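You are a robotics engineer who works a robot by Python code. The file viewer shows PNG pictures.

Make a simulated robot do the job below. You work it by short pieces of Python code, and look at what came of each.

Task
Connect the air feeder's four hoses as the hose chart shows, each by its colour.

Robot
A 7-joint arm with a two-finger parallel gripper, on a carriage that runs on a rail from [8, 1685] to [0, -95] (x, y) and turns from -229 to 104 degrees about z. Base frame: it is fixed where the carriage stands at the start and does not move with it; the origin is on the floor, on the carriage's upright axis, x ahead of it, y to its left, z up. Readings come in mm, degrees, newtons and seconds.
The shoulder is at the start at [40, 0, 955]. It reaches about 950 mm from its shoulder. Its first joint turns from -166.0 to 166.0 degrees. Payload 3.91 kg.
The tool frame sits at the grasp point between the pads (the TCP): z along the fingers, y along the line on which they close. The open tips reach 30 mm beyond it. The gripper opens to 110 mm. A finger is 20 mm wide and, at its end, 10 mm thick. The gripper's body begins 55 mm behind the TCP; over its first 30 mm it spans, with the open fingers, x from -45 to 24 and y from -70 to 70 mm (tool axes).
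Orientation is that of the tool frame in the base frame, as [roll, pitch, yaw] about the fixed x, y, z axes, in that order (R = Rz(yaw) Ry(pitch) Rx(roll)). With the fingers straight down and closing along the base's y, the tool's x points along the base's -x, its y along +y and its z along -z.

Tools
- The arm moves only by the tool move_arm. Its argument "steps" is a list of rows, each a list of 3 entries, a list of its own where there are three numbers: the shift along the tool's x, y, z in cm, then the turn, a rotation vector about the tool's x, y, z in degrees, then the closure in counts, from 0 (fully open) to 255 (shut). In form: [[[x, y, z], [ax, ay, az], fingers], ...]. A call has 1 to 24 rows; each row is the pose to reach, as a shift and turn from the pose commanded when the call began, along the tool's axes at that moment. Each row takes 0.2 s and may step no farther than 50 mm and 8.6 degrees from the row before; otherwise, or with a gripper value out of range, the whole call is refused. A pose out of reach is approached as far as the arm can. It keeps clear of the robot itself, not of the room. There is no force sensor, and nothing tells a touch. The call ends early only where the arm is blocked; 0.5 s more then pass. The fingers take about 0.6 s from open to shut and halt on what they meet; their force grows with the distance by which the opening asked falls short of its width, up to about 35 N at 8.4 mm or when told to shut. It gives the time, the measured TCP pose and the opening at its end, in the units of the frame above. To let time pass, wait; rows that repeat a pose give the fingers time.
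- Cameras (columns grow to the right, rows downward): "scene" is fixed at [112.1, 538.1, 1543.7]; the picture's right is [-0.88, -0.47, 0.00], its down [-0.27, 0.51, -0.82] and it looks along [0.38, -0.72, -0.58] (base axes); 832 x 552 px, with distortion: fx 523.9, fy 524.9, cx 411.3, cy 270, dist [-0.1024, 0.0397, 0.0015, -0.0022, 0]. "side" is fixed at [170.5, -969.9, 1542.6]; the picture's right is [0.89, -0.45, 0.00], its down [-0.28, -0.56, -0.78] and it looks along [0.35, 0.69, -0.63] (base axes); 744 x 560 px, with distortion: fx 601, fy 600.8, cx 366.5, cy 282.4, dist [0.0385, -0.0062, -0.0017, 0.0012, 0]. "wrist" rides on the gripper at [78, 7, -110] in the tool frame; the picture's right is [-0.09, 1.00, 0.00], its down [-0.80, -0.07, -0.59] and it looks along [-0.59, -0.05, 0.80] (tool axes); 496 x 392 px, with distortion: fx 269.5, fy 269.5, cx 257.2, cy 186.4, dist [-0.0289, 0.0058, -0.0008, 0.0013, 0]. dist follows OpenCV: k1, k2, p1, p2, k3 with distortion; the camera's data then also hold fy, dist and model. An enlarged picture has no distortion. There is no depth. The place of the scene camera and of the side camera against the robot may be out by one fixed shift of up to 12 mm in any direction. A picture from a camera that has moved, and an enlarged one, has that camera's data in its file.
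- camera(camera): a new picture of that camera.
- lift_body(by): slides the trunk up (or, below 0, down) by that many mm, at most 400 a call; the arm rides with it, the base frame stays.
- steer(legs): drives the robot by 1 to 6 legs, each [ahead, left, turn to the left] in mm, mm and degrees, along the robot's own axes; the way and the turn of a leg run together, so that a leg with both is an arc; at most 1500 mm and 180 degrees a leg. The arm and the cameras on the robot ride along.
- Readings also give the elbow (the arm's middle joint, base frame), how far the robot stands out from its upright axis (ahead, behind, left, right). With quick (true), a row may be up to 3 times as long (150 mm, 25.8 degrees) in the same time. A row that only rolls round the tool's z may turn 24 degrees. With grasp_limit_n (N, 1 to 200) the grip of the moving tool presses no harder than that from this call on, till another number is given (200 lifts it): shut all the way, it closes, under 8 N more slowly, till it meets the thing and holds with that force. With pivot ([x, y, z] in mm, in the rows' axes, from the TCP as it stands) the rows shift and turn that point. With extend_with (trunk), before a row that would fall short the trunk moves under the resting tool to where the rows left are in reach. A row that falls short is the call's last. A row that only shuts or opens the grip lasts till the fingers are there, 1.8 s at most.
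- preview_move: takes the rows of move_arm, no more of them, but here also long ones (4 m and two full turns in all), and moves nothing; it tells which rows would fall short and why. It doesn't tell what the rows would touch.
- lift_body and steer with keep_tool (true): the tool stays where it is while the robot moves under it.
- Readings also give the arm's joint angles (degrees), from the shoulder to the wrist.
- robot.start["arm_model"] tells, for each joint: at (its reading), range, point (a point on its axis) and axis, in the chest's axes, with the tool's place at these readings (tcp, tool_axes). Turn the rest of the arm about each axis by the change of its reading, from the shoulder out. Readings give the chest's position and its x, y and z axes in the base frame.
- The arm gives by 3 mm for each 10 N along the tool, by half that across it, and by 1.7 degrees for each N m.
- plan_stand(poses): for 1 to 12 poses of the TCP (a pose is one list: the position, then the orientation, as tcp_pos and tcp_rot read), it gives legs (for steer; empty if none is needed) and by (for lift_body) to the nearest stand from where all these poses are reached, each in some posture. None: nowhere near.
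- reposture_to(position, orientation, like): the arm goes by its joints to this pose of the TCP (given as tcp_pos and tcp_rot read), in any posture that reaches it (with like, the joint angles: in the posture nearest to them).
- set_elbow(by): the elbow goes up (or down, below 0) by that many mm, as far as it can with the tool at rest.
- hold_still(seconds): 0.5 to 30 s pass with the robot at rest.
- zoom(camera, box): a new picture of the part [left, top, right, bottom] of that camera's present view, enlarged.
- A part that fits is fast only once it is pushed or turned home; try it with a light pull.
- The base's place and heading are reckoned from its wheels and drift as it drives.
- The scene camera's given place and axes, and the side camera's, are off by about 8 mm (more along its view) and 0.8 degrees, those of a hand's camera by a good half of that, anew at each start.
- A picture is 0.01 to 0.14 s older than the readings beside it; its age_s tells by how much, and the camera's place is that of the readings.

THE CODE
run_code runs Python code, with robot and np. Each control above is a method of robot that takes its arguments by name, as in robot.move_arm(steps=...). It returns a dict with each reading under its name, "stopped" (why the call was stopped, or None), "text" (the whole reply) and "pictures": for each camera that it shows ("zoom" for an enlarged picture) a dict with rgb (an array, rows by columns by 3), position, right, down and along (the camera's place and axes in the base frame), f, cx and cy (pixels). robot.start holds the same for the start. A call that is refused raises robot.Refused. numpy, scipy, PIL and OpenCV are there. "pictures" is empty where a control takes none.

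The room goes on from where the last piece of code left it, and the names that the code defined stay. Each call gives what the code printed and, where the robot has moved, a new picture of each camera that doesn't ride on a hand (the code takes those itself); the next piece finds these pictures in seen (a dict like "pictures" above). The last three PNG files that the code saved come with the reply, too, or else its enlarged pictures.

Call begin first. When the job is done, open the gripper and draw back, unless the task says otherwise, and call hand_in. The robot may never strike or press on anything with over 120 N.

Request:
begin()

```text
The code runs in /workdir/runs/start0.
t: 0.0
tcp_pos: [265.2, -374.3, 1163.6]
tcp_rot: [180.0, 0.0, -180.0]
opening: 109.8
joint angles: [49.3, 6.0, -11.0, 83.9, 1.2, 90.1, -60.2]
elbow: [82.8, -60.3, 1329.6]
trunk travel left (down, up): [-400.0, 190.0]
robot x, y, heading: [0.8, 2.2, 0.0]
stands out: [317.0, 209.0, 1896.0, 445.0]
chest position: [0.2, -0.8, 954.8]
chest axes: [[1.0, 0.0, 0.0], [0.0, 1.0, 0.0], [0.0, 0.0, 1.0]]
at 0 s; pictures: scene, side
```

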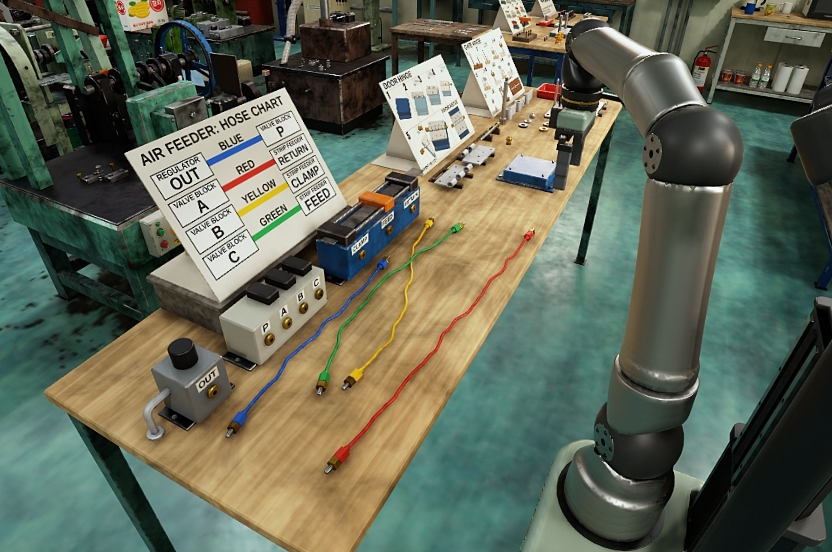

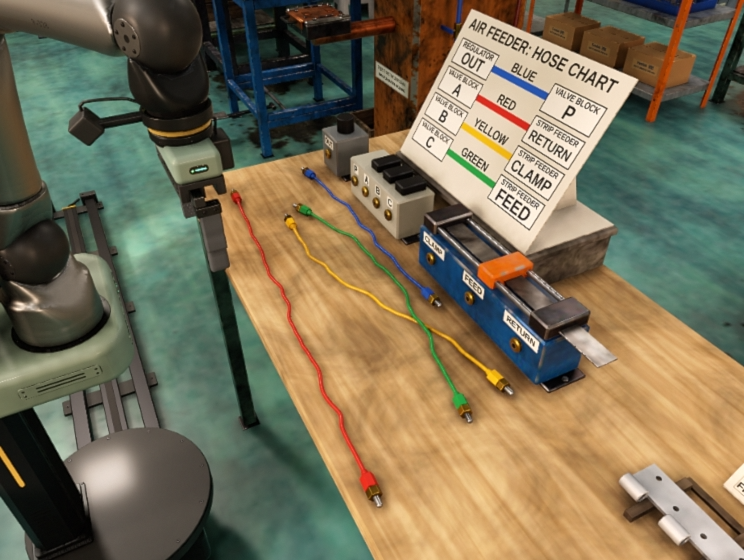

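```python
import json
print({k:v for k,v in robot.start.items() if k not in('pictures',)})
for k,p in robot.start['pictures'].items():
    print(k,{a:b for a,b in p.items() if a!='rgb'})
r=robot.zoom(camera='scene',box=[120,80,450,380])
r=robot.zoom(camera='scene',box=[130,300,380,480])
r=robot.zoom(camera='side',box=[390,190,620,430])
```

```text
{'stopped': None, 'text': 't: 0.0\ntcp_pos: [265.2, -374.3, 1163.6]\ntcp_rot: [180.0, 0.0, -180.0]\nopening: 109.8\njoint angles: [49.3, 6.0, -11.0, 83.9, 1.2, 90.1, -60.2]\nelbow: [82.8, -60.3, 1329.6]\ntrunk travel left (down, up): [-400.0, 190.0]\nrobot x, y, heading: [0.8, 2.2, 0.0]\nstands out: [317.0, 209.0, 1896.0, 445.0]\nchest position: [0.2, -0.8, 954.8]\nchest axes: [[1.0, 0.0, 0.0], [0.0, 1.0, 0.0], [0.0, 0.0, 1.0]]', 't': 0.0, 'tcp_pos': [265.2, -374.3, 1163.6], 'tcp_rot': [180.0, 0.0, -180.0], 'opening': 109.8, 'joint angles': [49.3, 6.0, -11.0, 83.9, 1.2, 90.1, -60.2], 'elbow': [82.8, -60.3, 1329.6], 'trunk travel left (down, up)': [-400.0, 190.0], 'robot x, y, heading': [0.8, 2.2, 0.0], 'stands out': [317.0, 209.0, 1896.0, 445.0], 'chest position': [0.2, -0.8, 954.8], 'chest axes': [[1.0, 0.0, 0.0], [0.0, 1.0, 0.0], [0.0, 0.0, 1.0]], 'arm_model': {'at': [49.28, 6.05, -11.0, 83.93, 1.15, 90.13, -60.22], 'range': [[-164.0, 164.0], [-84.0, 118.0], [-147.0, 147.0], [2.0, 147.0], [-164.0, 164.0], [-115.0, 115.0], [-172.0, 172.0]], 'point': [[40.0, 0.0, -160.0], [40.0, 0.0, 0.0], [47.8, -9.1, 113.4], [84.7, -63.0, 374.0], [142.6, -162.5, 412.0], [264.2, -375.0, 412.6], [264.2, -375.0, 342.6]], 'axis': [[0.0, 0.0, -1.0], [0.7579, 0.6524, 0.0], [0.0687, -0.0798, 0.9944], [0.8678, 0.4966, -0.0201], [0.4967, -0.8679, 0.0023], [0.8679, 0.4967, 0.0001], [0.0001, 0.0, -1.0]], 'slides': [False, False, False, False, False, False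, False], 'tcp': [264.2, -375.0, 207.6], 'tool_axes': [[-1.0, -0.0001, -0.0001], [-0.0001, 1.0, 0.0], [0.0001, 0.0, -1.0]]}}
scene {'position': array([ 112.1,  538.1, 1543.7]), 'right': array([-0.8841, -0.4673,  0.    ]), 'down': array([-0.27  ,  0.5107, -0.8163]), 'along': array([ 0.3815, -0.7216, -0.5777]), 'f': 523.9, 'cx': 411.3, 'cy': 270.0, 'fy': 524.9, 'dist': array([-0.1024,  0.0397,  0.0015, -0.0022,  0.    ]), 'model': 'radial', 'age_s': 0.115}
wrist {'position': array([ 187.4, -368. , 1272.4]), 'right': array([ 0.0885,  0.996 , -0.0011]), 'down': array([ 0.8009, -0.0705,  0.5947]), 'along': array([ 0.5923, -0.0536, -0.8039]), 'f': 269.5, 'cx': 257.2, 'cy': 186.4, 'fy': 269.5, 'dist': array([-0.0289,  0.0058, -0.0008,  0.0013,  0.    ]), 'model': 'radial', 'age_s': 0.033}
side {'position': array([ 170.5, -969.9, 1542.6]), 'right': array([ 0.8931, -0.4499,  0.    ]), 'down': array([-0.2832, -0.5621, -0.7771]), 'along': array([ 0.3496,  0.694 , -0.6294]), 'f': 601.0, 'cx': 366.5, 'cy': 282.4, 'fy': 600.8, 'dist': array([ 0.0385, -0.0062, -0.0017,  0.0012,  0.    ]), 'model': 'radial', 'age_s': 0.068}
at 0 s; pictures: 002_zoom.png, 003_zoom.png, 004_zoom.png
```

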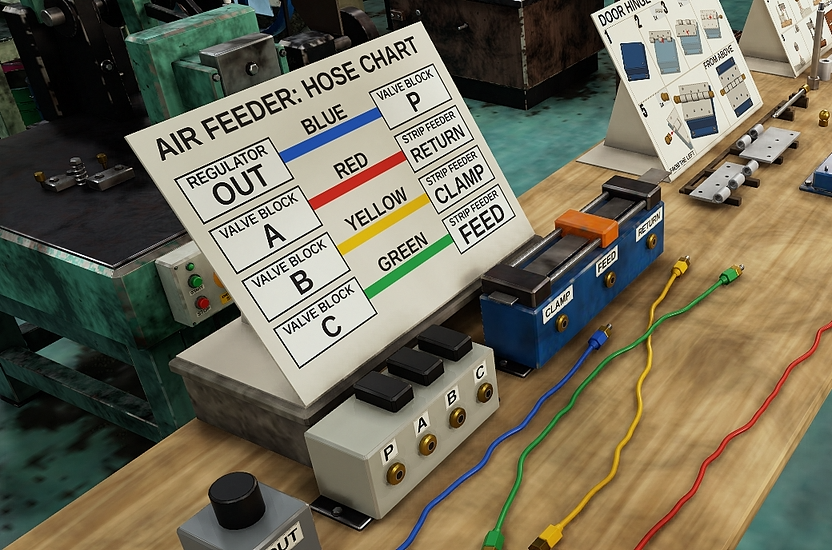

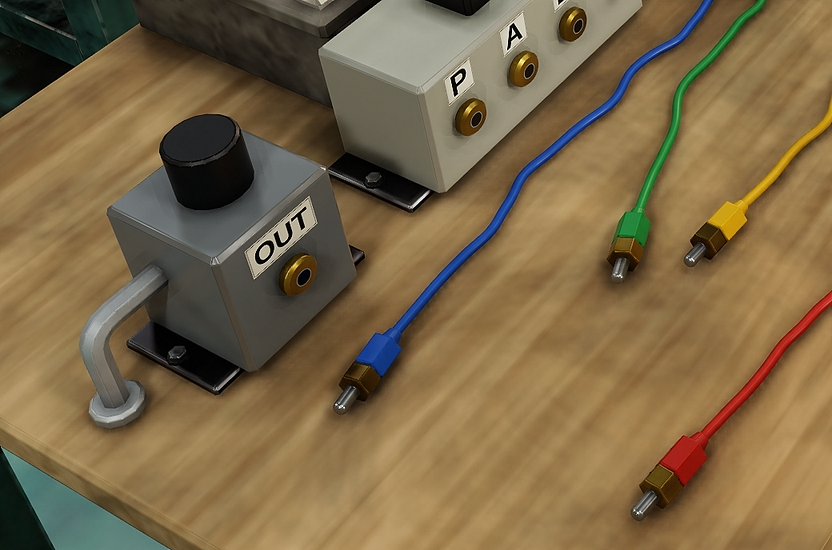

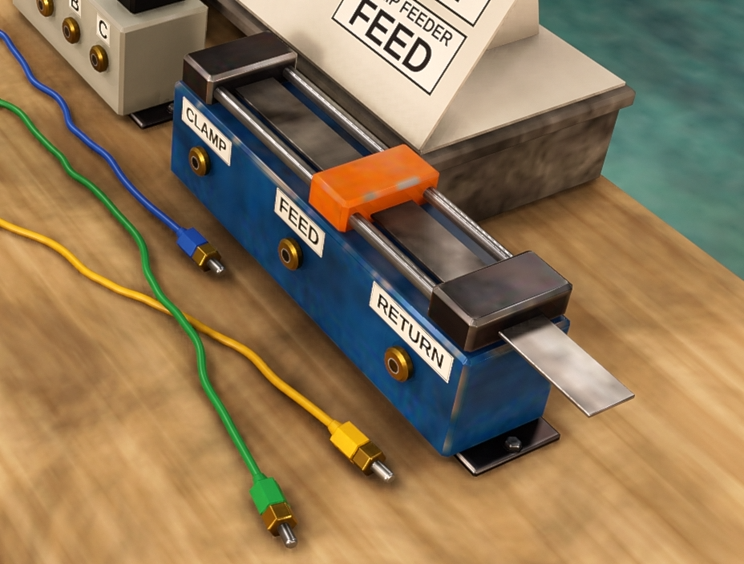

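```python
import cv2, os
from PIL import Image, ImageDraw
from scipy.spatial.transform import Rotation as Rot
np.set_printoptions(precision=2,suppress=True,linewidth=150)
def ray(p,u,v):
    fx=p['f']; fy=p.get('fy',fx) or fx
    K=np.array([[fx,0,p['cx']],[0,fy,p['cy']],[0,0,1.]])
    d=p.get('dist',None)
    if d is None: d=np.zeros(5)
    x=cv2.undistortPoints(np.array([[[u,v]]],float),K,np.array(d,float))[0,0]
    w=x[0]*np.array(p['right'])+x[1]*np.array(p['down'])+np.array(p['along'])
    return np.array(p['position'],float),w/np.linalg.norm(w)
def proj(p,X):
    X=np.atleast_2d(np.array(X,float))-np.array(p['position'])
    c=np.stack([X@np.array(p['right']),X@np.array(p['down']),X@np.array(p['along'])],1)
    fx=p['f']; fy=p.get('fy',fx) or fx
    K=np.array([[fx,0,p['cx']],[0,fy,p['cy']],[0,0,1.]])
    d=p.get('dist',None)
    if d is None: d=np.zeros(5)
    return cv2.projectPoints(c,np.zeros(3),np.zeros(3),K,np.array(d,float))[0][:,0]
def tri(obs):
    A=np.zeros((3,3));b=np.zeros(3);rs=[]
    for p,u,v in obs:
        o,d=ray(p,u,v);M=np.eye(3)-np.outer(d,d);A+=M;b+=M@o;rs.append((o,M))
    X=np.linalg.solve(A,b)
    return X,[float(np.linalg.norm(M@(X-o))) for o,M in rs]
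def onz(p,u,v,z):
    o,d=ray(p,u,v);return o+d*(z-o[2])/d[2]
def save(p,name,scale=1):
    im=Image.fromarray(p['rgb'] if isinstance(p,dict) else p)
    if scale!=1: im=im.resize((int(im.width*scale),int(im.height*scale)),Image.LANCZOS)
    im.save(name)
S=robot.start['pictures']['scene'];D=robot.start['pictures']['side']
pts={'OUT':((212.5,391),(329,152)),'P':((269,340),(356,182)),'A':((286,323),(367,191)),'B':((303,308),(378,203)),'C':((318,294),(389,214)),
'CLAMP':((362,254),(431,258)),'FEED':((389,232),(470,298)),'RETURN':((413,210),(515,345)),
'blue1':((228,435),(303,169)),'blue2':((388,258),(439,305)),'gr1':((319,393),(294,205)),'gr2':((463,225),(470,420)),'ye1':((343,389),(285,215)),'ye2':((432,219),(511,393)),'red1':((326,472),(233,191)),'red2':((533,230),(380,505))}
for k,(a,b) in pts.items():
    print(k,*tri([(S,*a),(D,*b)]))
w=robot.camera(camera='wrist')
save(w['pictures']['wrist'],'w.png',2)
print(w['text'])
```

```text
OUT [657.9  189.19 908.37] [0.8758149344966318, 0.8758149344966573]
P [658.83  48.64 903.03] [0.3797045601495988, 0.3797045601494462]
A [659.7   -0.42 905.94] [0.3900648547303842, 0.390064854730354]
B [659.02 -51.1  905.17] [0.24656056081934052, 0.2465605608195114]
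C [658.25 -98.92 906.57] [0.2626702629149723, 0.2626702629149833]
CLAMP [ 656.11 -259.51  907.48] [0.26200867291821883, 0.2620086729180156]
FEED [ 657.15 -377.34  902.13] [1.7297317078578356, 1.7297317078578927]
RETURN [ 655.69 -497.68  902.71] [1.1289097298504873, 1.1289097298504729]
blue1 [605.09 220.96 864.11] [0.8650154838657046, 0.8650154838657408]
blue2 [ 632.36 -330.47  862.03] [0.3268935958675055, 0.3268935958677462]
gr1 [528.58  81.72 864.8 ] [1.4997604489112626, 1.4997604489111207]
gr2 [ 540.59 -556.79  859.49] [0.7147163720954038, 0.714716372095423]
ye1 [497.96  54.5  864.11] [1.6331529952062336, 1.633152995206237]
ye2 [ 622.31 -543.48  861.21] [0.32626465201186416, 0.32626465201191895]
red1 [431.   200.05 862.29] [1.6035604957072793, 1.6035604957074574]
red2 [ 369.25 -615.13  860.86] [1.6384347222557378, 1.6384347222557072]
taken
at 0 s; pictures: w.png
```

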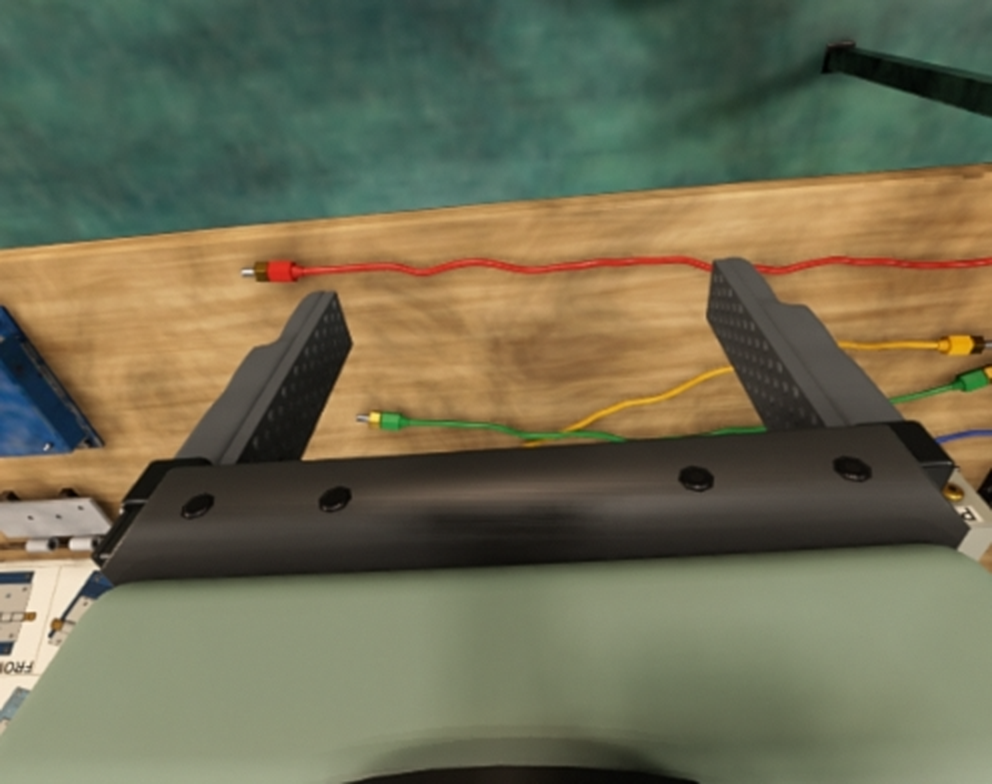

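```python
def Rtool(psi,t):
    psi=np.radians(psi);t=np.radians(t)
    h=np.array([np.cos(psi),np.sin(psi),0]);ez=np.array([0,0,1.])
    z=h*np.sin(t)-ez*np.cos(t);x=-h*np.cos(t)-ez*np.sin(t)
    return np.stack([x,np.cross(z,x),z],1)
def eul(R): return Rot.from_matrix(R).as_euler('xyz',degrees=True)
def Rof(r): return Rot.from_euler('xyz',r['tcp_rot'],degrees=True).as_matrix()
ST={'p':np.array(robot.start['tcp_pos']),'R':Rof(robot.start),'g':0,'r':robot.start}
def upd(r):
    ST['r']=r; ST['p']=np.array(r['tcp_pos']); ST['R']=Rof(r)
def brief(r):
    print('t',r['t'],'tcp',r['tcp_pos'],r['tcp_rot'],'open',r['opening'],'J',r['joint angles'],'elb',r['elbow'],'chestz',r['chest position'][2],'stopped',r['stopped'])
def rows_to(p0,R0,path,g):
    return [[list(map(float,R0.T@(p-p0)/10)),list(map(float,Rot.from_matrix(R0.T@R).as_rotvec(degrees=True))),int(g)] for p,R in path]
def interp(p0,R0,wps,step,astep):
    path=[]
    for p,R in wps:
        p=np.array(p,float);rv=Rot.from_matrix(R0.T@R).as_rotvec()
        n=max(1,int(np.ceil(max(np.linalg.norm(p-p0)/step,np.degrees(np.linalg.norm(rv))/astep))))
        for i in range(1,n+1):
            path.append((p0+(p-p0)*i/n,R0@Rot.from_rotvec(rv*i/n).as_matrix()))
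        p0,R0=p,R
    return path
def go(wps,step=30,astep=6,g=None,v=True,**kw):
    if g is not None: ST['g']=g
    path=interp(ST['p'],ST['R'],wps,step,astep)
    while path:
        ch,path=path[:24],path[24:]
        r=robot.move_arm(steps=rows_to(ST['p'],ST['R'],ch,ST['g']),**kw);upd(r)
        err=np.linalg.norm(ST['p']-ch[-1][0])
        if r['stopped'] or err>6:
            print('!!',err,r['text']);return r
    if v: brief(r)
    return r
def grip(g,n=1,**kw):
    ST['g']=g
    r=robot.move_arm(steps=[[[0,0,0],[0,0,0],int(g)]]*n,**kw);upd(r);print('opening',r['opening']);return r
def pose(p,psi,t): return list(map(float,p))+list(map(float,eul(Rtool(psi,t))))
ps=[pose([615,-498,928],0,20),pose([615,189,928],0,20),pose([615,-505,885],-65,20),pose([369,-575,885],-90,20),pose([605,180,885],95,20),pose([430,160,885],90,20),pose([625,-290,885],-85,20)]
for q in ps:
    print(q, robot.plan_stand(poses=[q])['text'])
print(robot.plan_stand(poses=ps)['text'])
z=robot.zoom(camera='side',box=[40,60,280,290])
z=robot.zoom(camera='side',box=[330,450,454,543])
z=robot.zoom(camera='scene',box=[180,350,320,443])
```

```text
[615.0, -498.0, 928.0, 180.0, 20.000000000000004, 180.0] legs: [[-0.5, -99.5, 0.0]]
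by: 100.0
[615.0, 189.0, 928.0, 180.0, 20.000000000000004, 180.0] legs: []
by: 0.0
[615.0, -505.0, 885.0, 180.0, 20.000000000000004, 115.00000000000003] legs: [[-0.5, -99.5, 0.0]]
by: 100.0
[369.0, -575.0, 885.0, 180.0, 20.000000000000004, 90.0] legs: [[-0.3, -69.6, 0.0]]
by: 0.0
[605.0, 180.0, 885.0, 180.0, 20.000000000000004, -84.99999999999999] legs: []
by: 0.0
[430.0, 160.0, 885.0, -180.0, 20.000000000000004, -90.0] legs: []
by: 0.0
[625.0, -290.0, 885.0, 180.0, 20.000000000000004, 95.0] legs: [[-0.4, -79.6, 0.0]]
by: 100.0
legs: [[-0.5, -99.5, 0.0]]
by: 100.0
at 0 s; pictures: scene, side, 014_zoom.png, 015_zoom.png, 016_zoom.png
```

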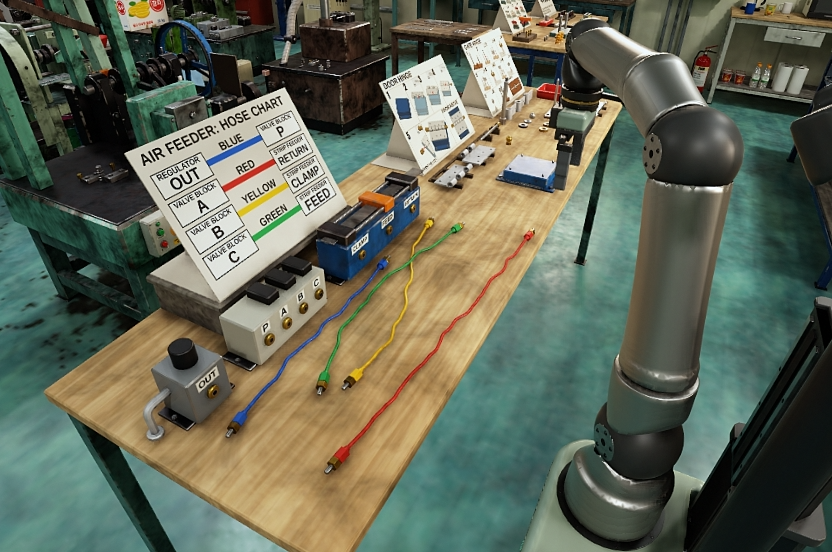

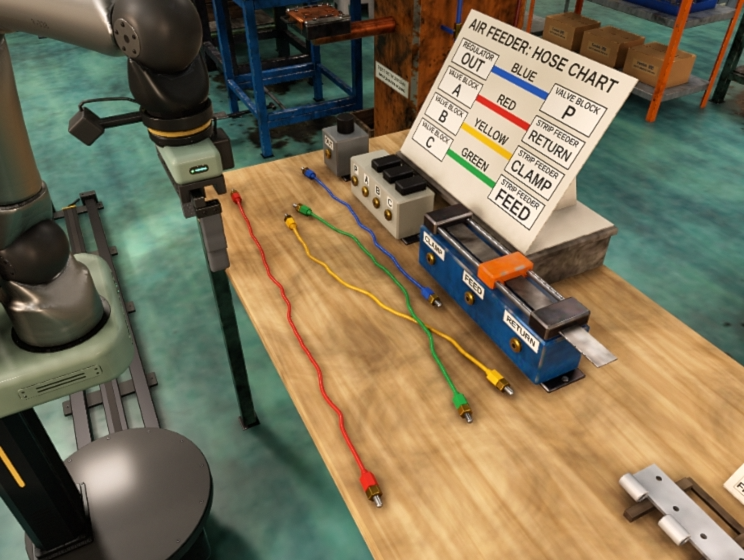

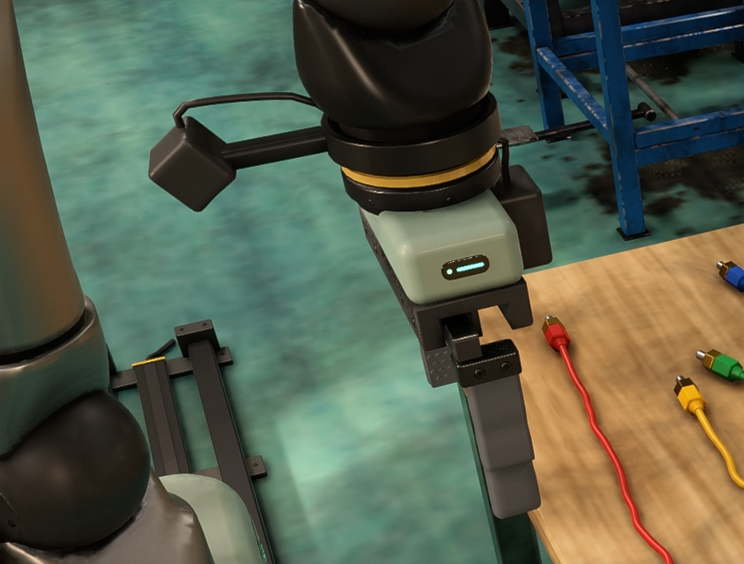

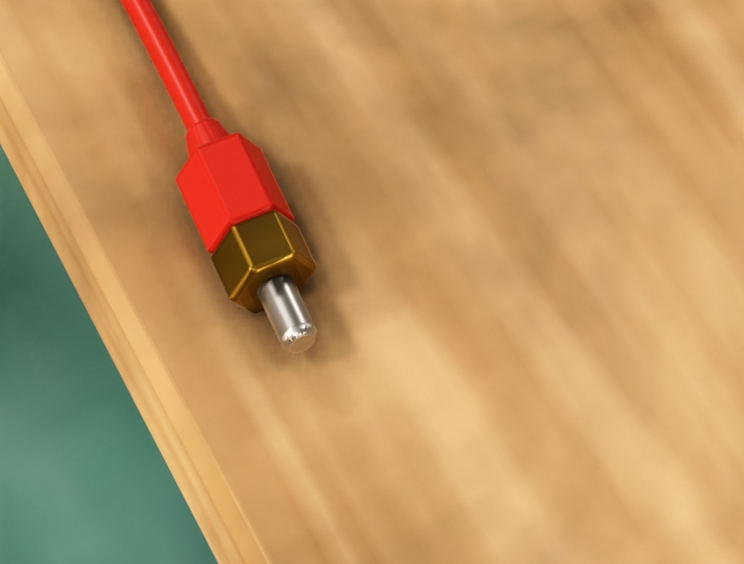

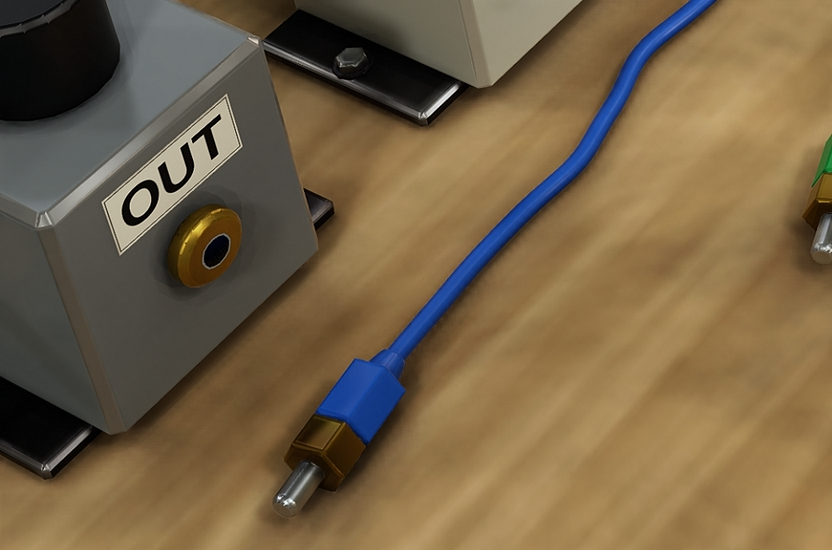

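```python
r=robot.lift_body(by=100);upd(r);brief(r)
r=robot.steer(legs=[[0,-93,0]]);upd(r);print(r['text'])
go([([400,-350,1100],Rtool(0,15))])
print(ST['r']['text'])
V={}
def wshot(name,box=None):
    if box is None:
        r=robot.camera(camera='wrist');p=r['pictures']['wrist']
    else:
        r=robot.zoom(camera='wrist',box=[int(b) for b in box]);p=r['pictures']['zoom']
    p=dict(p);p['tp']=ST['p'].copy();p['tR']=ST['R'].copy();V[name]=p
    return p
p=wshot('s0');save(p,'w.png',2)
print({a:b for a,b in p.items() if a!='rgb'})
```

```text
t 1.8 tcp [264.7, -374.0, 1262.2] [180.0, 0.0, -180.0] open 109.8 J [49.2, 6.0, -11.0, 84.1, 1.1, 90.0, -60.2] elb [85.6, -62.4, 1430.6] chestz 1054.9 stopped None
t: 3.3
tcp_pos: [261.9, -468.5, 1262.0]
tcp_rot: [180.0, 0.0, 179.9]
opening: 109.8
joint angles: [49.2, 6.0, -11.0, 84.0, 1.2, 90.0, -60.2]
elbow: [85.6, -156.0, 1429.1]
trunk travel left (down, up): [-500.0, 90.0]
robot x, y, heading: [-0.5, -95.4, 0.0]
stands out: [318.0, 209.0, 1988.0, 445.0]
chest position: [-0.7, -92.9, 1056.4]
chest axes: [[1.0, -0.0019, -0.0001], [0.0019, 1.0, -0.0001], [0.0001, 0.0001, 1.0]]
t 5.5 tcp [401.1, -349.9, 1100.1] [-179.7, 15.0, 180.0] open 109.8 J [37.6, 4.2, -1.9, 113.5, 12.2, 51.2, -46.3] elb [91.9, -133.8, 1431.0] chestz 1056.4 stopped None
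t: 5.5
tcp_pos: [401.1, -349.9, 1100.1]
tcp_rot: [-179.7, 15.0, 180.0]
opening: 109.8
joint angles: [37.6, 4.2, -1.9, 113.5, 12.2, 51.2, -46.3]
elbow: [91.9, -133.8, 1431.0]
joints allow a turn about the tool's z of: [220.0, -120.0]
trunk travel left (down, up): [-500.0, 90.0]
robot x, y, heading: [-0.5, -95.9, 0.0]
stands out: [431.0, 209.0, 1989.0, 326.0]
chest position: [-1.0, -93.4, 1056.4]
chest axes: [[1.0, -0.0019, 0.0002], [0.0019, 1.0, -0.0001], [-0.0002, 0.0001, 1.0]]
{'position': array([ 298.3, -342.1, 1186.3]), 'right': array([0.09, 1.  , 0.02]), 'down': array([ 0.62, -0.07,  0.78]), 'along': array([ 0.78, -0.06, -0.62]), 'f': 269.5, 'cx': 257.2, 'cy': 186.4, 'fy': 269.5, 'dist': array([-0.03,  0.01, -0.  ,  0.  ,  0.  ]), 'model': 'radial', 'age_s': 0.044, 'tp': array([ 401.1, -349.9, 1100.1]), 'tR': array([[-0.97,  0.  ,  0.26],
       [ 0.  ,  1.  , -0.01],
       [-0.26, -0.01, -0.97]])}
at 5 s; pictures: scene, side, w.png
```

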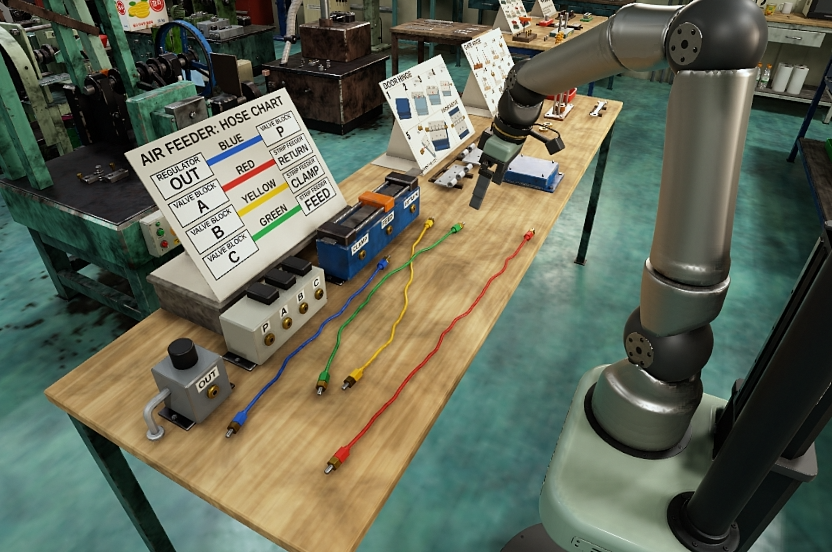

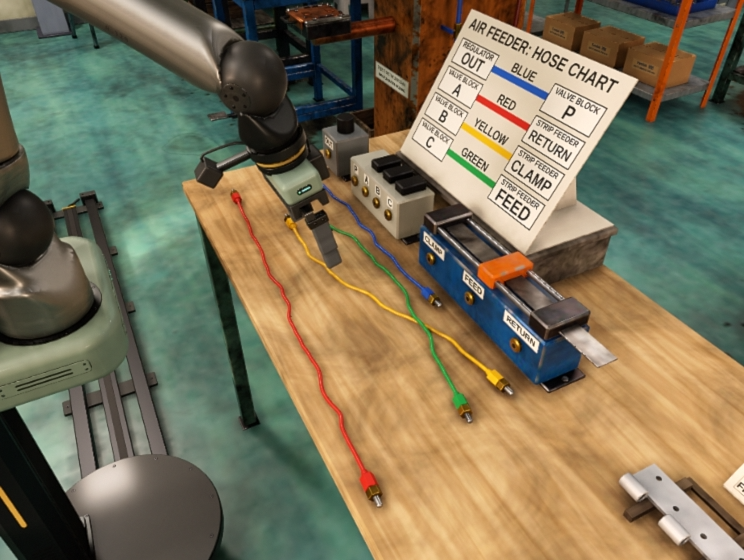

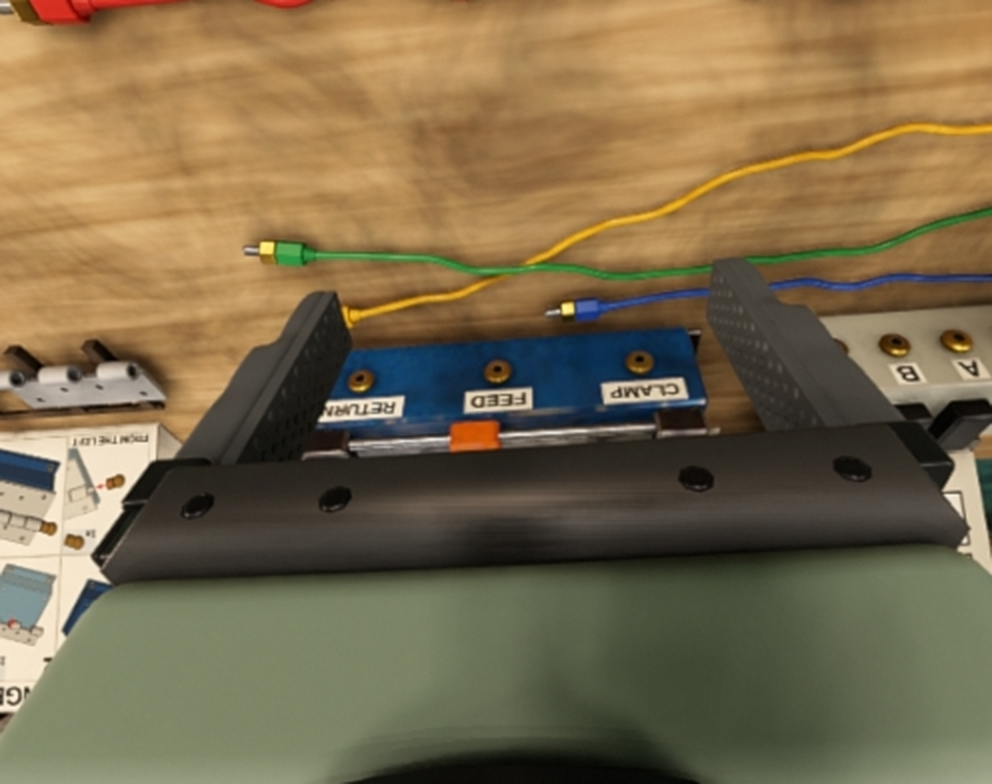

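```python
ST['cp']=np.array([400,-350,1100.]);ST['cR']=Rtool(0,15);LOG=[]
def upd(r,cp=None,cR=None):
    ST['r']=r; ST['p']=np.array(r['tcp_pos']); ST['R']=Rof(r)
    if cp is not None:
        ST['cp']=np.array(cp,float);ST['cR']=cR
        LOG.append((ST['cp'].copy(),cR.copy(),ST['p']-ST['cp'],Rot.from_matrix(ST['R']@cR.T).as_rotvec(degrees=True)))
def brief(r):
    print('t',r['t'],'tcp',r['tcp_pos'],r['tcp_rot'],'d',LOG[-1][2],LOG[-1][3],'open',r['opening'],'J',r['joint angles'],'cz',r['chest position'][2],r['stopped'])
class Stop(Exception):pass
def go(wps,step=30,astep=6,g=None,v=True,**kw):
    if g is not None: ST['g']=g
    path=interp(ST['cp'],ST['cR'],wps,step,astep)
    while path:
        ch,path=path[:24],path[24:]
        r=robot.move_arm(steps=rows_to(ST['cp'],ST['cR'],ch,ST['g']),**kw);upd(r,*ch[-1])
        err=np.linalg.norm(ST['p']-ch[-1][0])
        if r['stopped'] or err>8:
            print('!!',err,r['text']);ST['cp']=ST['p'].copy();ST['cR']=ST['R'].copy();raise Stop()
    if v: brief(r)
    return r
def grip(g,n=1,**kw):
    ST['g']=g
    r=robot.move_arm(steps=[[[0,0,0],[0,0,0],int(g)]]*n,**kw);upd(r,ST['cp'],ST['cR']);print('opening',r['opening']);return r
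def wshot(name,box=None):
    if box is None:
        r=robot.camera(camera='wrist');p=r['pictures']['wrist']
    else:
        r=robot.zoom(camera='wrist',box=[int(round(b)) for b in box]);p=r['pictures']['zoom']
    p=dict(p);p['tp']=ST['p'].copy();p['tR']=ST['R'].copy();p['cp']=ST['cp'].copy();p['cR']=ST['cR'].copy();V[name]=p
    return p
PORT={'OUT':[657.9,189.2,906],'P':[658.8,48.6,905],'A':[659,-0.4,905],'B':[659,-51,905],'C':[658.3,-99,905],'CLAMP':[656,-259.5,905],'FEED':[656,-378,904],'RETURN':[655.7,-497.7,903]}
def wbox(w,X,zf=6):
    u,v=proj(w,X)[0];hw=248/zf;hh=196/zf
    u=np.clip(u,hw,496-hw);v=np.clip(v,hh,392-hh)
    return [u-hw,v-hh,u+hw,v+hh]
go([([530,-378,975],Rtool(0,25))])
w=wshot('s1');save(w,'w.png',2)
p=wshot('s1_FEED',wbox(w,PORT['FEED']));save(p,'z.png',2)
print({a:b for a,b in p.items() if a!='rgb'},p['rgb'].shape)
```

```text
t 7.3 tcp [530.9, -377.4, 974.3] [-179.9, 24.8, 180.0] d [ 0.9  0.6 -0.7] [-0.09  0.2  -0.04] open 109.8 J [38.2, 26.8, 4.1, 105.9, 25.3, 29.0, -55.1] cz 1056.4 None
{'position': array([ 414.6, -370.6, 1042.2]), 'right': array([0.08, 1.  , 0.04]), 'down': array([ 0.48, -0.07,  0.88]), 'along': array([ 0.87, -0.05, -0.48]), 'f': 1606.6, 'cx': 207.5, 'cy': 223.2, 'age_s': 0.039, 'tp': array([ 530.9, -377.4,  974.3]), 'tR': array([[-0.91,  0.  ,  0.42],
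       [ 0.  ,  1.  , -0.  ],
       [-0.42, -0.  , -0.91]]), 'cp': array([ 530., -378.,  975.]), 'cR': array([[-0.91,  0.  ,  0.42],
       [ 0.  ,  1.  ,  0.  ],
       [-0.42,  0.  , -0.91]])} (388, 496, 3)
at 7 s; pictures: scene, side, w.png, z.png
```

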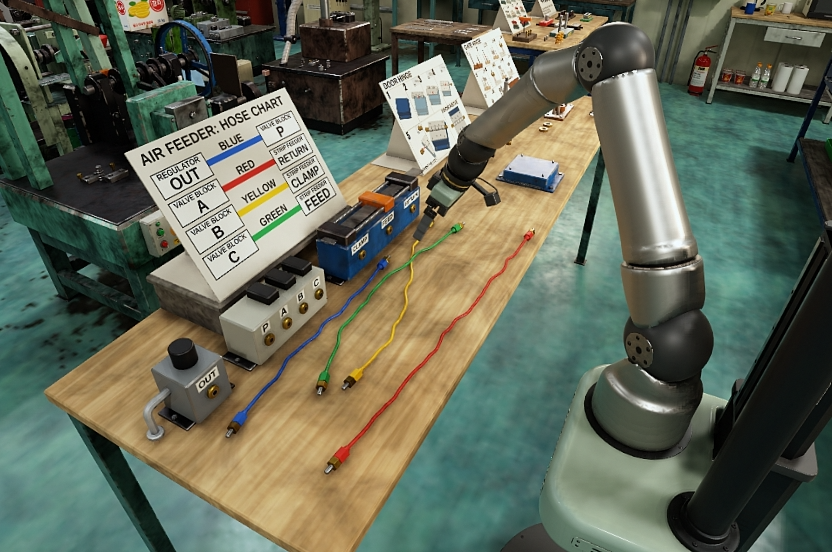

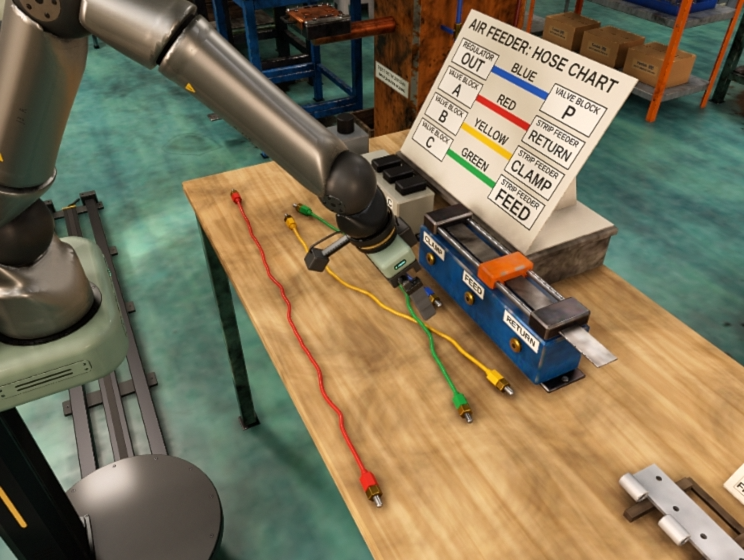

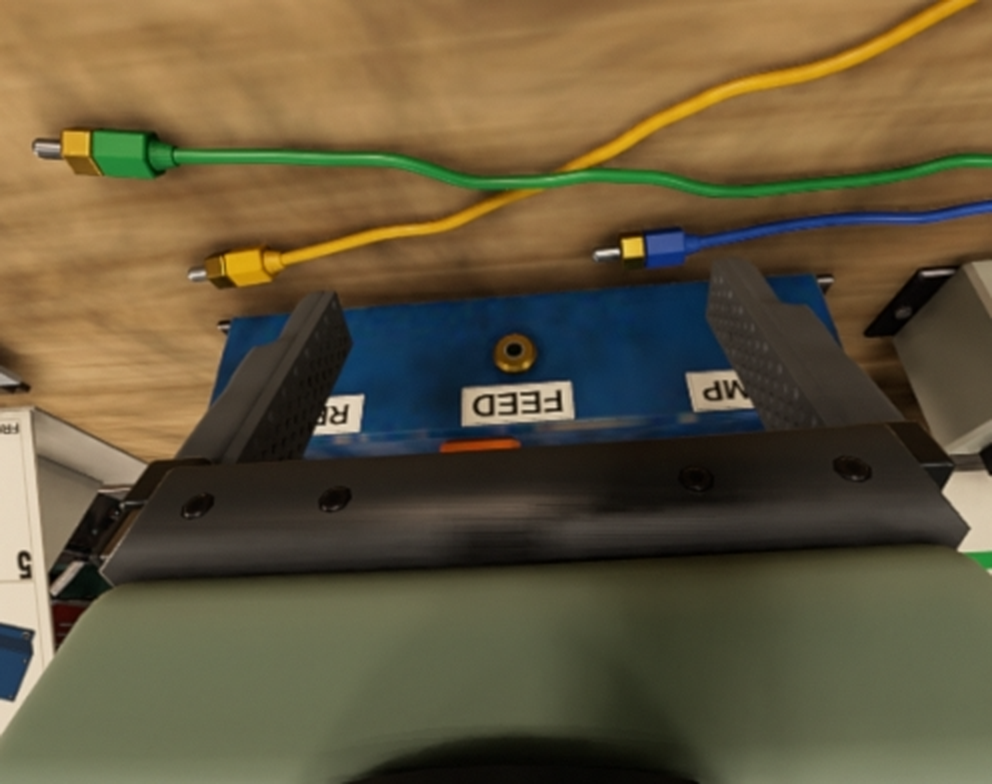

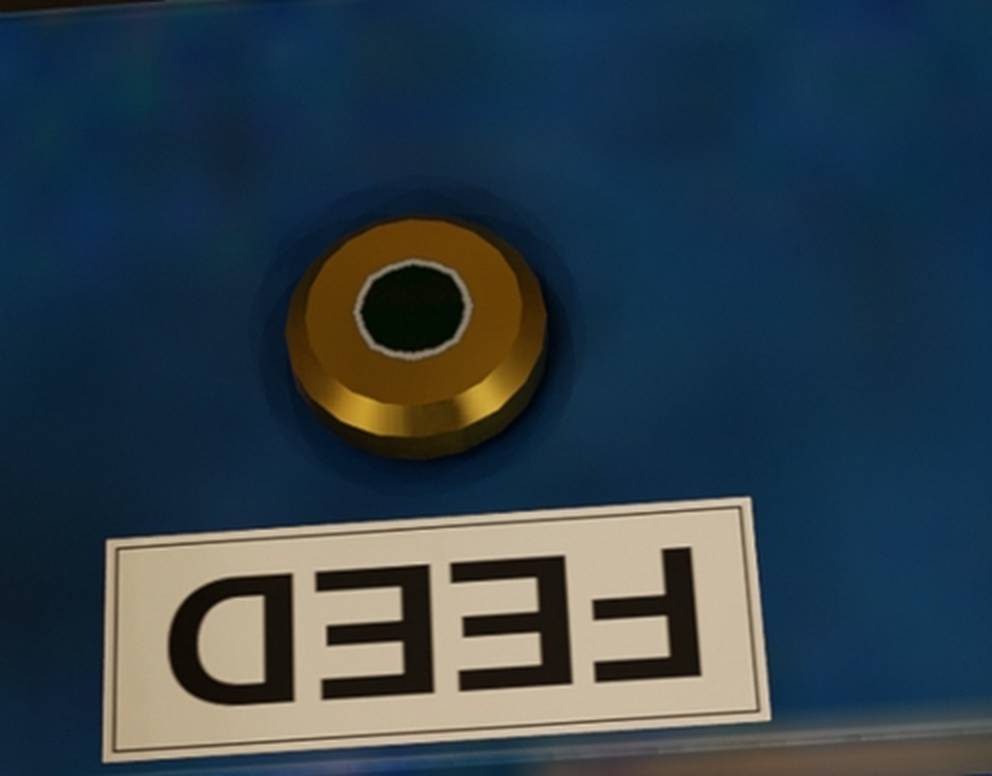

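```python
def find_hole(p,X,dbg=False):
    im=p['rgb'].astype(np.float32);u0,v0=proj(p,X)[0]
    dist=np.dot(np.array(X)-p['position'],p['along']);rr=4.6*p['f']/dist
    g=cv2.GaussianBlur(im.max(2),(0,0),0.8)
    best=None
    for th in (35,50,65):
        n,lab,st,ce=cv2.connectedComponentsWithStats((g<th).astype(np.uint8),connectivity=4)
        for i in range(1,n):
            a=st[i,4]
            if not(0.25*np.pi*rr*rr<a<1.7*np.pi*rr*rr):continue
            m=(lab==i).astype(np.uint8)
            c=max(cv2.findContours(m,cv2.RETR_EXTERNAL,cv2.CHAIN_APPROX_NONE)[0],key=len)
            if len(c)<12:continue
            e=cv2.fitEllipse(c);ea=np.pi*e[1][0]*e[1][1]/4
            if abs(cv2.contourArea(c)/ea-1)>0.05:continue
            k=max(3,int(rr*0.5));ring=cv2.dilate(m,np.ones((2*k+1,2*k+1)))-cv2.dilate(m,np.ones((k|1,k|1)))
            col=np.median(im[ring>0],0)
            if not(col[0]>col[2]*1.5+5):continue
            d=np.hypot(e[0][0]-u0,e[0][1]-v0)
            if d>rr*5:continue
            if best is None or d<best[0]-2 or (abs(d-best[0])<2 and th==50): best=(d,e,th)
    return None if best is None else best[1]
OBS=[]
def survey(tag,names):
    w=wshot(tag)
    for n in names:
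        u,v=proj(w,PORT[n])[0]
        if not(25<u<470 and 15<v<225) or np.dot(np.array(PORT[n])-w['position'],w['along'])<50:continue
        p=wshot(tag+'_'+n,wbox(w,PORT[n]));e=find_hole(p,PORT[n])
        if e is not None: OBS.append((tag,n,tag+'_'+n,e))
        print(tag,n,None if e is None else np.round([*e[0],*e[1]],1))
survey('s1',PORT)
plan=[([540,-470,970],0,25),([570,-440,955],-20,25),([530,-420,1010],35,10),([560,-330,1000],-35,10),([570,-262,950],0,30),([480,-300,1000],0,30),([520,-150,990],0,20)]
for i,(p,ps,t) in enumerate(plan):
    go([(p,Rtool(ps,t))]);survey('a%d'%i,PORT)
```

```text
s1 CLAMP None
s1 FEED [206.  154.1  41.5  49.8]
s1 RETURN None
t 8.6 tcp [540.4, -469.3, 971.4] [180.0, 24.8, -179.9] d [0.4 0.7 1.4] [-0.   0.2  0.1] open 109.8 J [44.7, 35.4, 3.5, 91.6, 24.4, 36.8, -59.9] cz 1056.4 None
a0 FEED [203.8 151.2  41.6  53.9]
a0 RETURN [204.6 156.8  41.6  51. ]
t 9.9 tcp [572.1, -440.4, 958.1] [180.0, 24.9, 160.2] d [ 2.1 -0.4  3.1] [0.03 0.09 0.2 ] open 109.8 J [29.6, 35.5, -7.5, 94.4, 23.3, 27.8, -33.6] cz 1055.7 None
a1 FEED None
a1 RETURN [192.1 168.7  39.8  54.4]
t 12.4 tcp [530.8, -419.8, 1010.3] [-179.9, 10.0, -145.0] d [0.8 0.2 0.3] [-0.08 -0.06 -0.02] open 109.8 J [39.4, 33.8, 3.9, 84.5, 8.6, 58.8, -75.6] cz 1055.7 None
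a2 FEED [241.3 129.5  28.8  45.1]
a2 RETURN [238.3 125.9  33.8  59. ]
t 15.3 tcp [561.4, -329.8, 1001.0] [179.8, 10.2, 144.7] d [1.4 0.2 1. ] [ 0.05 -0.28 -0.26] open 109.8 J [11.8, 29.7, -16.1, 94.6, 8.6, 46.8, 4.6] cz 1055.7 None
a3 CLAMP [167.  178.4  36.6  67.7]
a3 FEED [194.1 175.5  26.6  48. ]
t 17.1 tcp [569.6, -261.9, 949.2] [-179.7, 30.0, -179.7] d [-0.4  0.1 -0.8] [-0.26 -0.    0.15] open 109.8 J [33.3, 26.6, 14.6, 114.1, 19.7, 12.6, -40.5] cz 1055.7 None
a4 C [207.4 143.   48.7  67.8]
a4 CLAMP [202.3 148.7  51.6  59.8]
a4 FEED None
t 18.4 tcp [478.1, -299.6, 998.6] [-179.9, 30.0, -179.8] d [-1.9  0.4 -1.4] [-0.09 -0.    0.15] open 109.8 J [55.5, 14.7, 26.9, 124.2, 27.5, 18.5, -55.6] cz 1055.7 None
a5 B [322.8 156.2  32.4  47. ]
a5 C [218.8 159.   33.1  44.7]
a5 CLAMP [215.3 162.   35.   41.1]
a5 FEED [214.7 166.7  33.2  40.5]
a5 RETURN [219.4 170.3  29.3  40. ]
t 20.0 tcp [520.5, -151.2, 989.5] [180.0, 20.2, 180.0] d [ 0.5 -1.2 -0.5] [ 0.  -0.2 -0. ] open 109.8 J [16.2, 15.3, 9.5, 120.3, 0.3, 24.6, -7.9] cz 1055.7 None
a6 P [232.6 144.1  33.9  54.7]
a6 A None
a6 B [228.9 141.2  36.5  49.4]
a6 C [218.7 145.9  36.7  47. ]
a6 CLAMP None
a6 FEED [233.5 153.5  28.3  48.6]
at 20 s; pictures: scene, side, 064_zoom.png, 065_zoom.png, 066_zoom.png
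```

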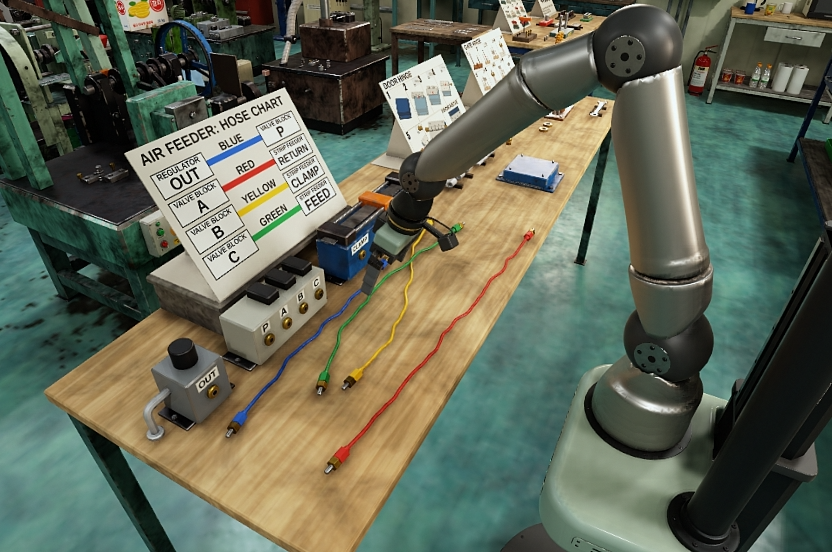

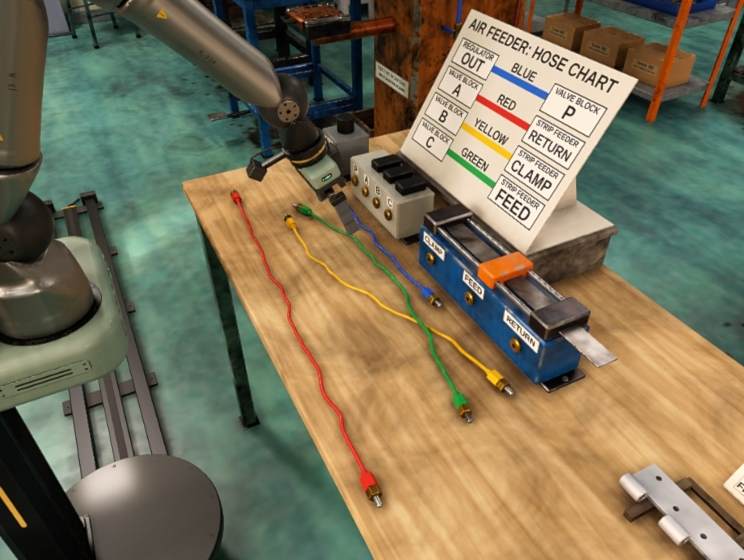

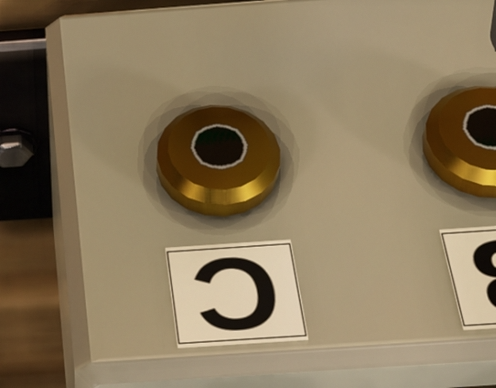

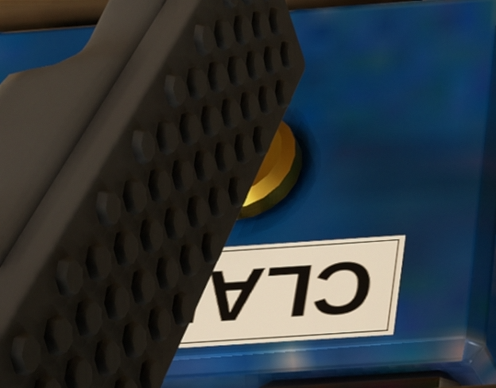

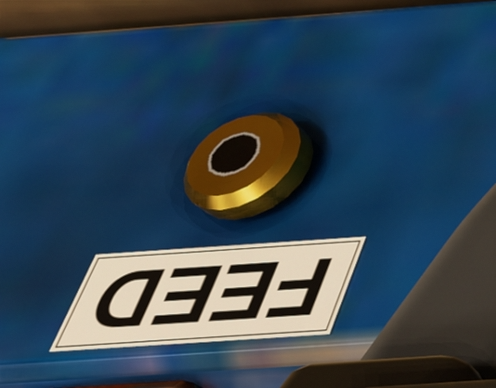

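```python
plan=[([570,-75,950],0,25),([550,-60,1000],35,10),([560,10,1000],-35,10),([570,20,950],0,25),([480,60,1000],0,30),([560,100,960],25,25),([570,187,950],0,25),([560,200,1000],-35,10),([500,150,1040],0,10)]
for i,(p,ps,t) in enumerate(plan):
    go([(p,Rtool(ps,t))]);survey('b%d'%i,PORT)
```

```text
t 21.3 tcp [571.5, -73.1, 951.5] [-180.0, 24.8, -179.9] d [1.5 1.9 1.5] [-0.   0.2  0.1] open 109.8 J [-0.7, 23.5, 2.2, 116.6, -7.1, 15.2, 8.8] cz 1055.7 None
b0 P None
b0 A [202.4 126.5  50.   63. ]
b0 B [209.  124.9  49.2  59.6]
b0 C [195.1 127.5  48.9  59.6]
b0 CLAMP [227.3 135.6  38.2  60.9]
t 23.1 tcp [551.1, -60.7, 1000.2] [179.9, 9.8, -144.8] d [ 1.1 -0.7  0.2] [-0.03  0.22  0.22] open 109.8 J [15.7, 23.2, 21.4, 106.0, -4.3, 44.1, -29.0] cz 1055.7 None
b1 P [258.1 129.   24.6  44.2]
b1 A [253.1 122.7  28.8  47.4]
b1 B [257.4 118.1  31.4  50.5]
b1 C None
t 25.8 tcp [561.1, 9.9, 1000.3] [-179.9, 9.9, 144.7] d [ 1.1 -0.1  0.3] [-0.02  0.14 -0.32] open 109.8 J [-14.3, 25.1, -0.2, 101.0, -10.0, 48.1, 55.7] cz 1055.7 None
b2 P [178.5 167.8  34.3  60.4]
b2 A [185.4 169.   30.5  52.5]
b2 B [201.4 164.3  25.5  46.5]
b2 C [206.  168.5  21.5  43. ]
t 27.7 tcp [570.9, 20.6, 949.9] [-179.9, 25.2, -179.8] d [ 0.9  0.6 -0.1] [-0.09 -0.2   0.16] open 109.8 J [-12.4, 25.1, 2.4, 114.2, -23.7, 17.7, 35.3] cz 1055.7 None
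b3 OUT [265.5 134.   45.8  69.6]
b3 P [220.8 134.3  50.9  61. ]
b3 A [215.2 134.2  49.9  60.4]
b3 B [222.3 133.2  46.9  59.9]
b3 C None
t 29.1 tcp [481.5, 58.8, 1000.2] [179.9, 29.9, 179.9] d [ 1.5 -1.2  0.2] [ 0.09  0.1  -0.05] open 109.8 J [-33.1, 10.5, -9.6, 128.1, -35.9, 16.9, 56.3] cz 1055.7 None
b4 OUT None
b4 P [235.7 161.6  35.6  41. ]
b4 A [232.9 161.8  34.3  40.5]
b4 B None
b4 C None
t 30.7 tcp [561.7, 99.3, 959.8] [-179.8, 24.9, -154.8] d [ 1.7 -0.7 -0.2] [-0.21  0.01  0.12] open 109.8 J [-4.2, 26.4, 18.7, 111.4, -17.8, 19.2, 9.5] cz 1055.7 None
b5 OUT [236.1 130.   38.   52. ]
b5 P None
b5 A [228.2 113.4  53.6  77.5]
t 32.2 tcp [570.6, 186.7, 951.4] [-180.0, 25.0, 179.8] d [ 0.6 -0.3  1.4] [-0.   0.  -0.2] open 109.8 J [-36.9, 32.9, -5.9, 100.3, -22.2, 27.5, 50.6] cz 1055.7 None
b6 OUT [216.3 138.9  50.6  60. ]
b6 P [232.9 141.9  42.3  60.7]
b6 A [230.2 142.5  38.6  61.4]
t 34.0 tcp [560.9, 198.6, 999.8] [-179.9, 9.9, 144.8] d [ 0.9 -1.4 -0.2] [-0.02  0.14 -0.22] open 109.8 J [-37.3, 35.6, -7.1, 83.6, -5.9, 57.3, 69.8] cz 1055.7 None
b7 OUT [203.1 161.8  31.9  53.8]
t 35.6 tcp [499.6, 150.5, 1038.6] [-179.9, 9.9, 180.0] d [-0.4  0.5 -1.4] [-0.1   0.1  -0.02] open 109.8 J [-28.8, 19.8, 1.5, 102.1, -7.2, 49.7, 34.3] cz 1055.7 None
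b8 OUT [227.8 154.9  27.8  40.5]
b8 P [238.2 152.4  25.9  40.1]
b8 A None
b8 B None
b8 C [243.5 153.2  20.3  41. ]
at 36 s; pictures: scene, side, 118_zoom.png, 119_zoom.png, 120_zoom.png
```

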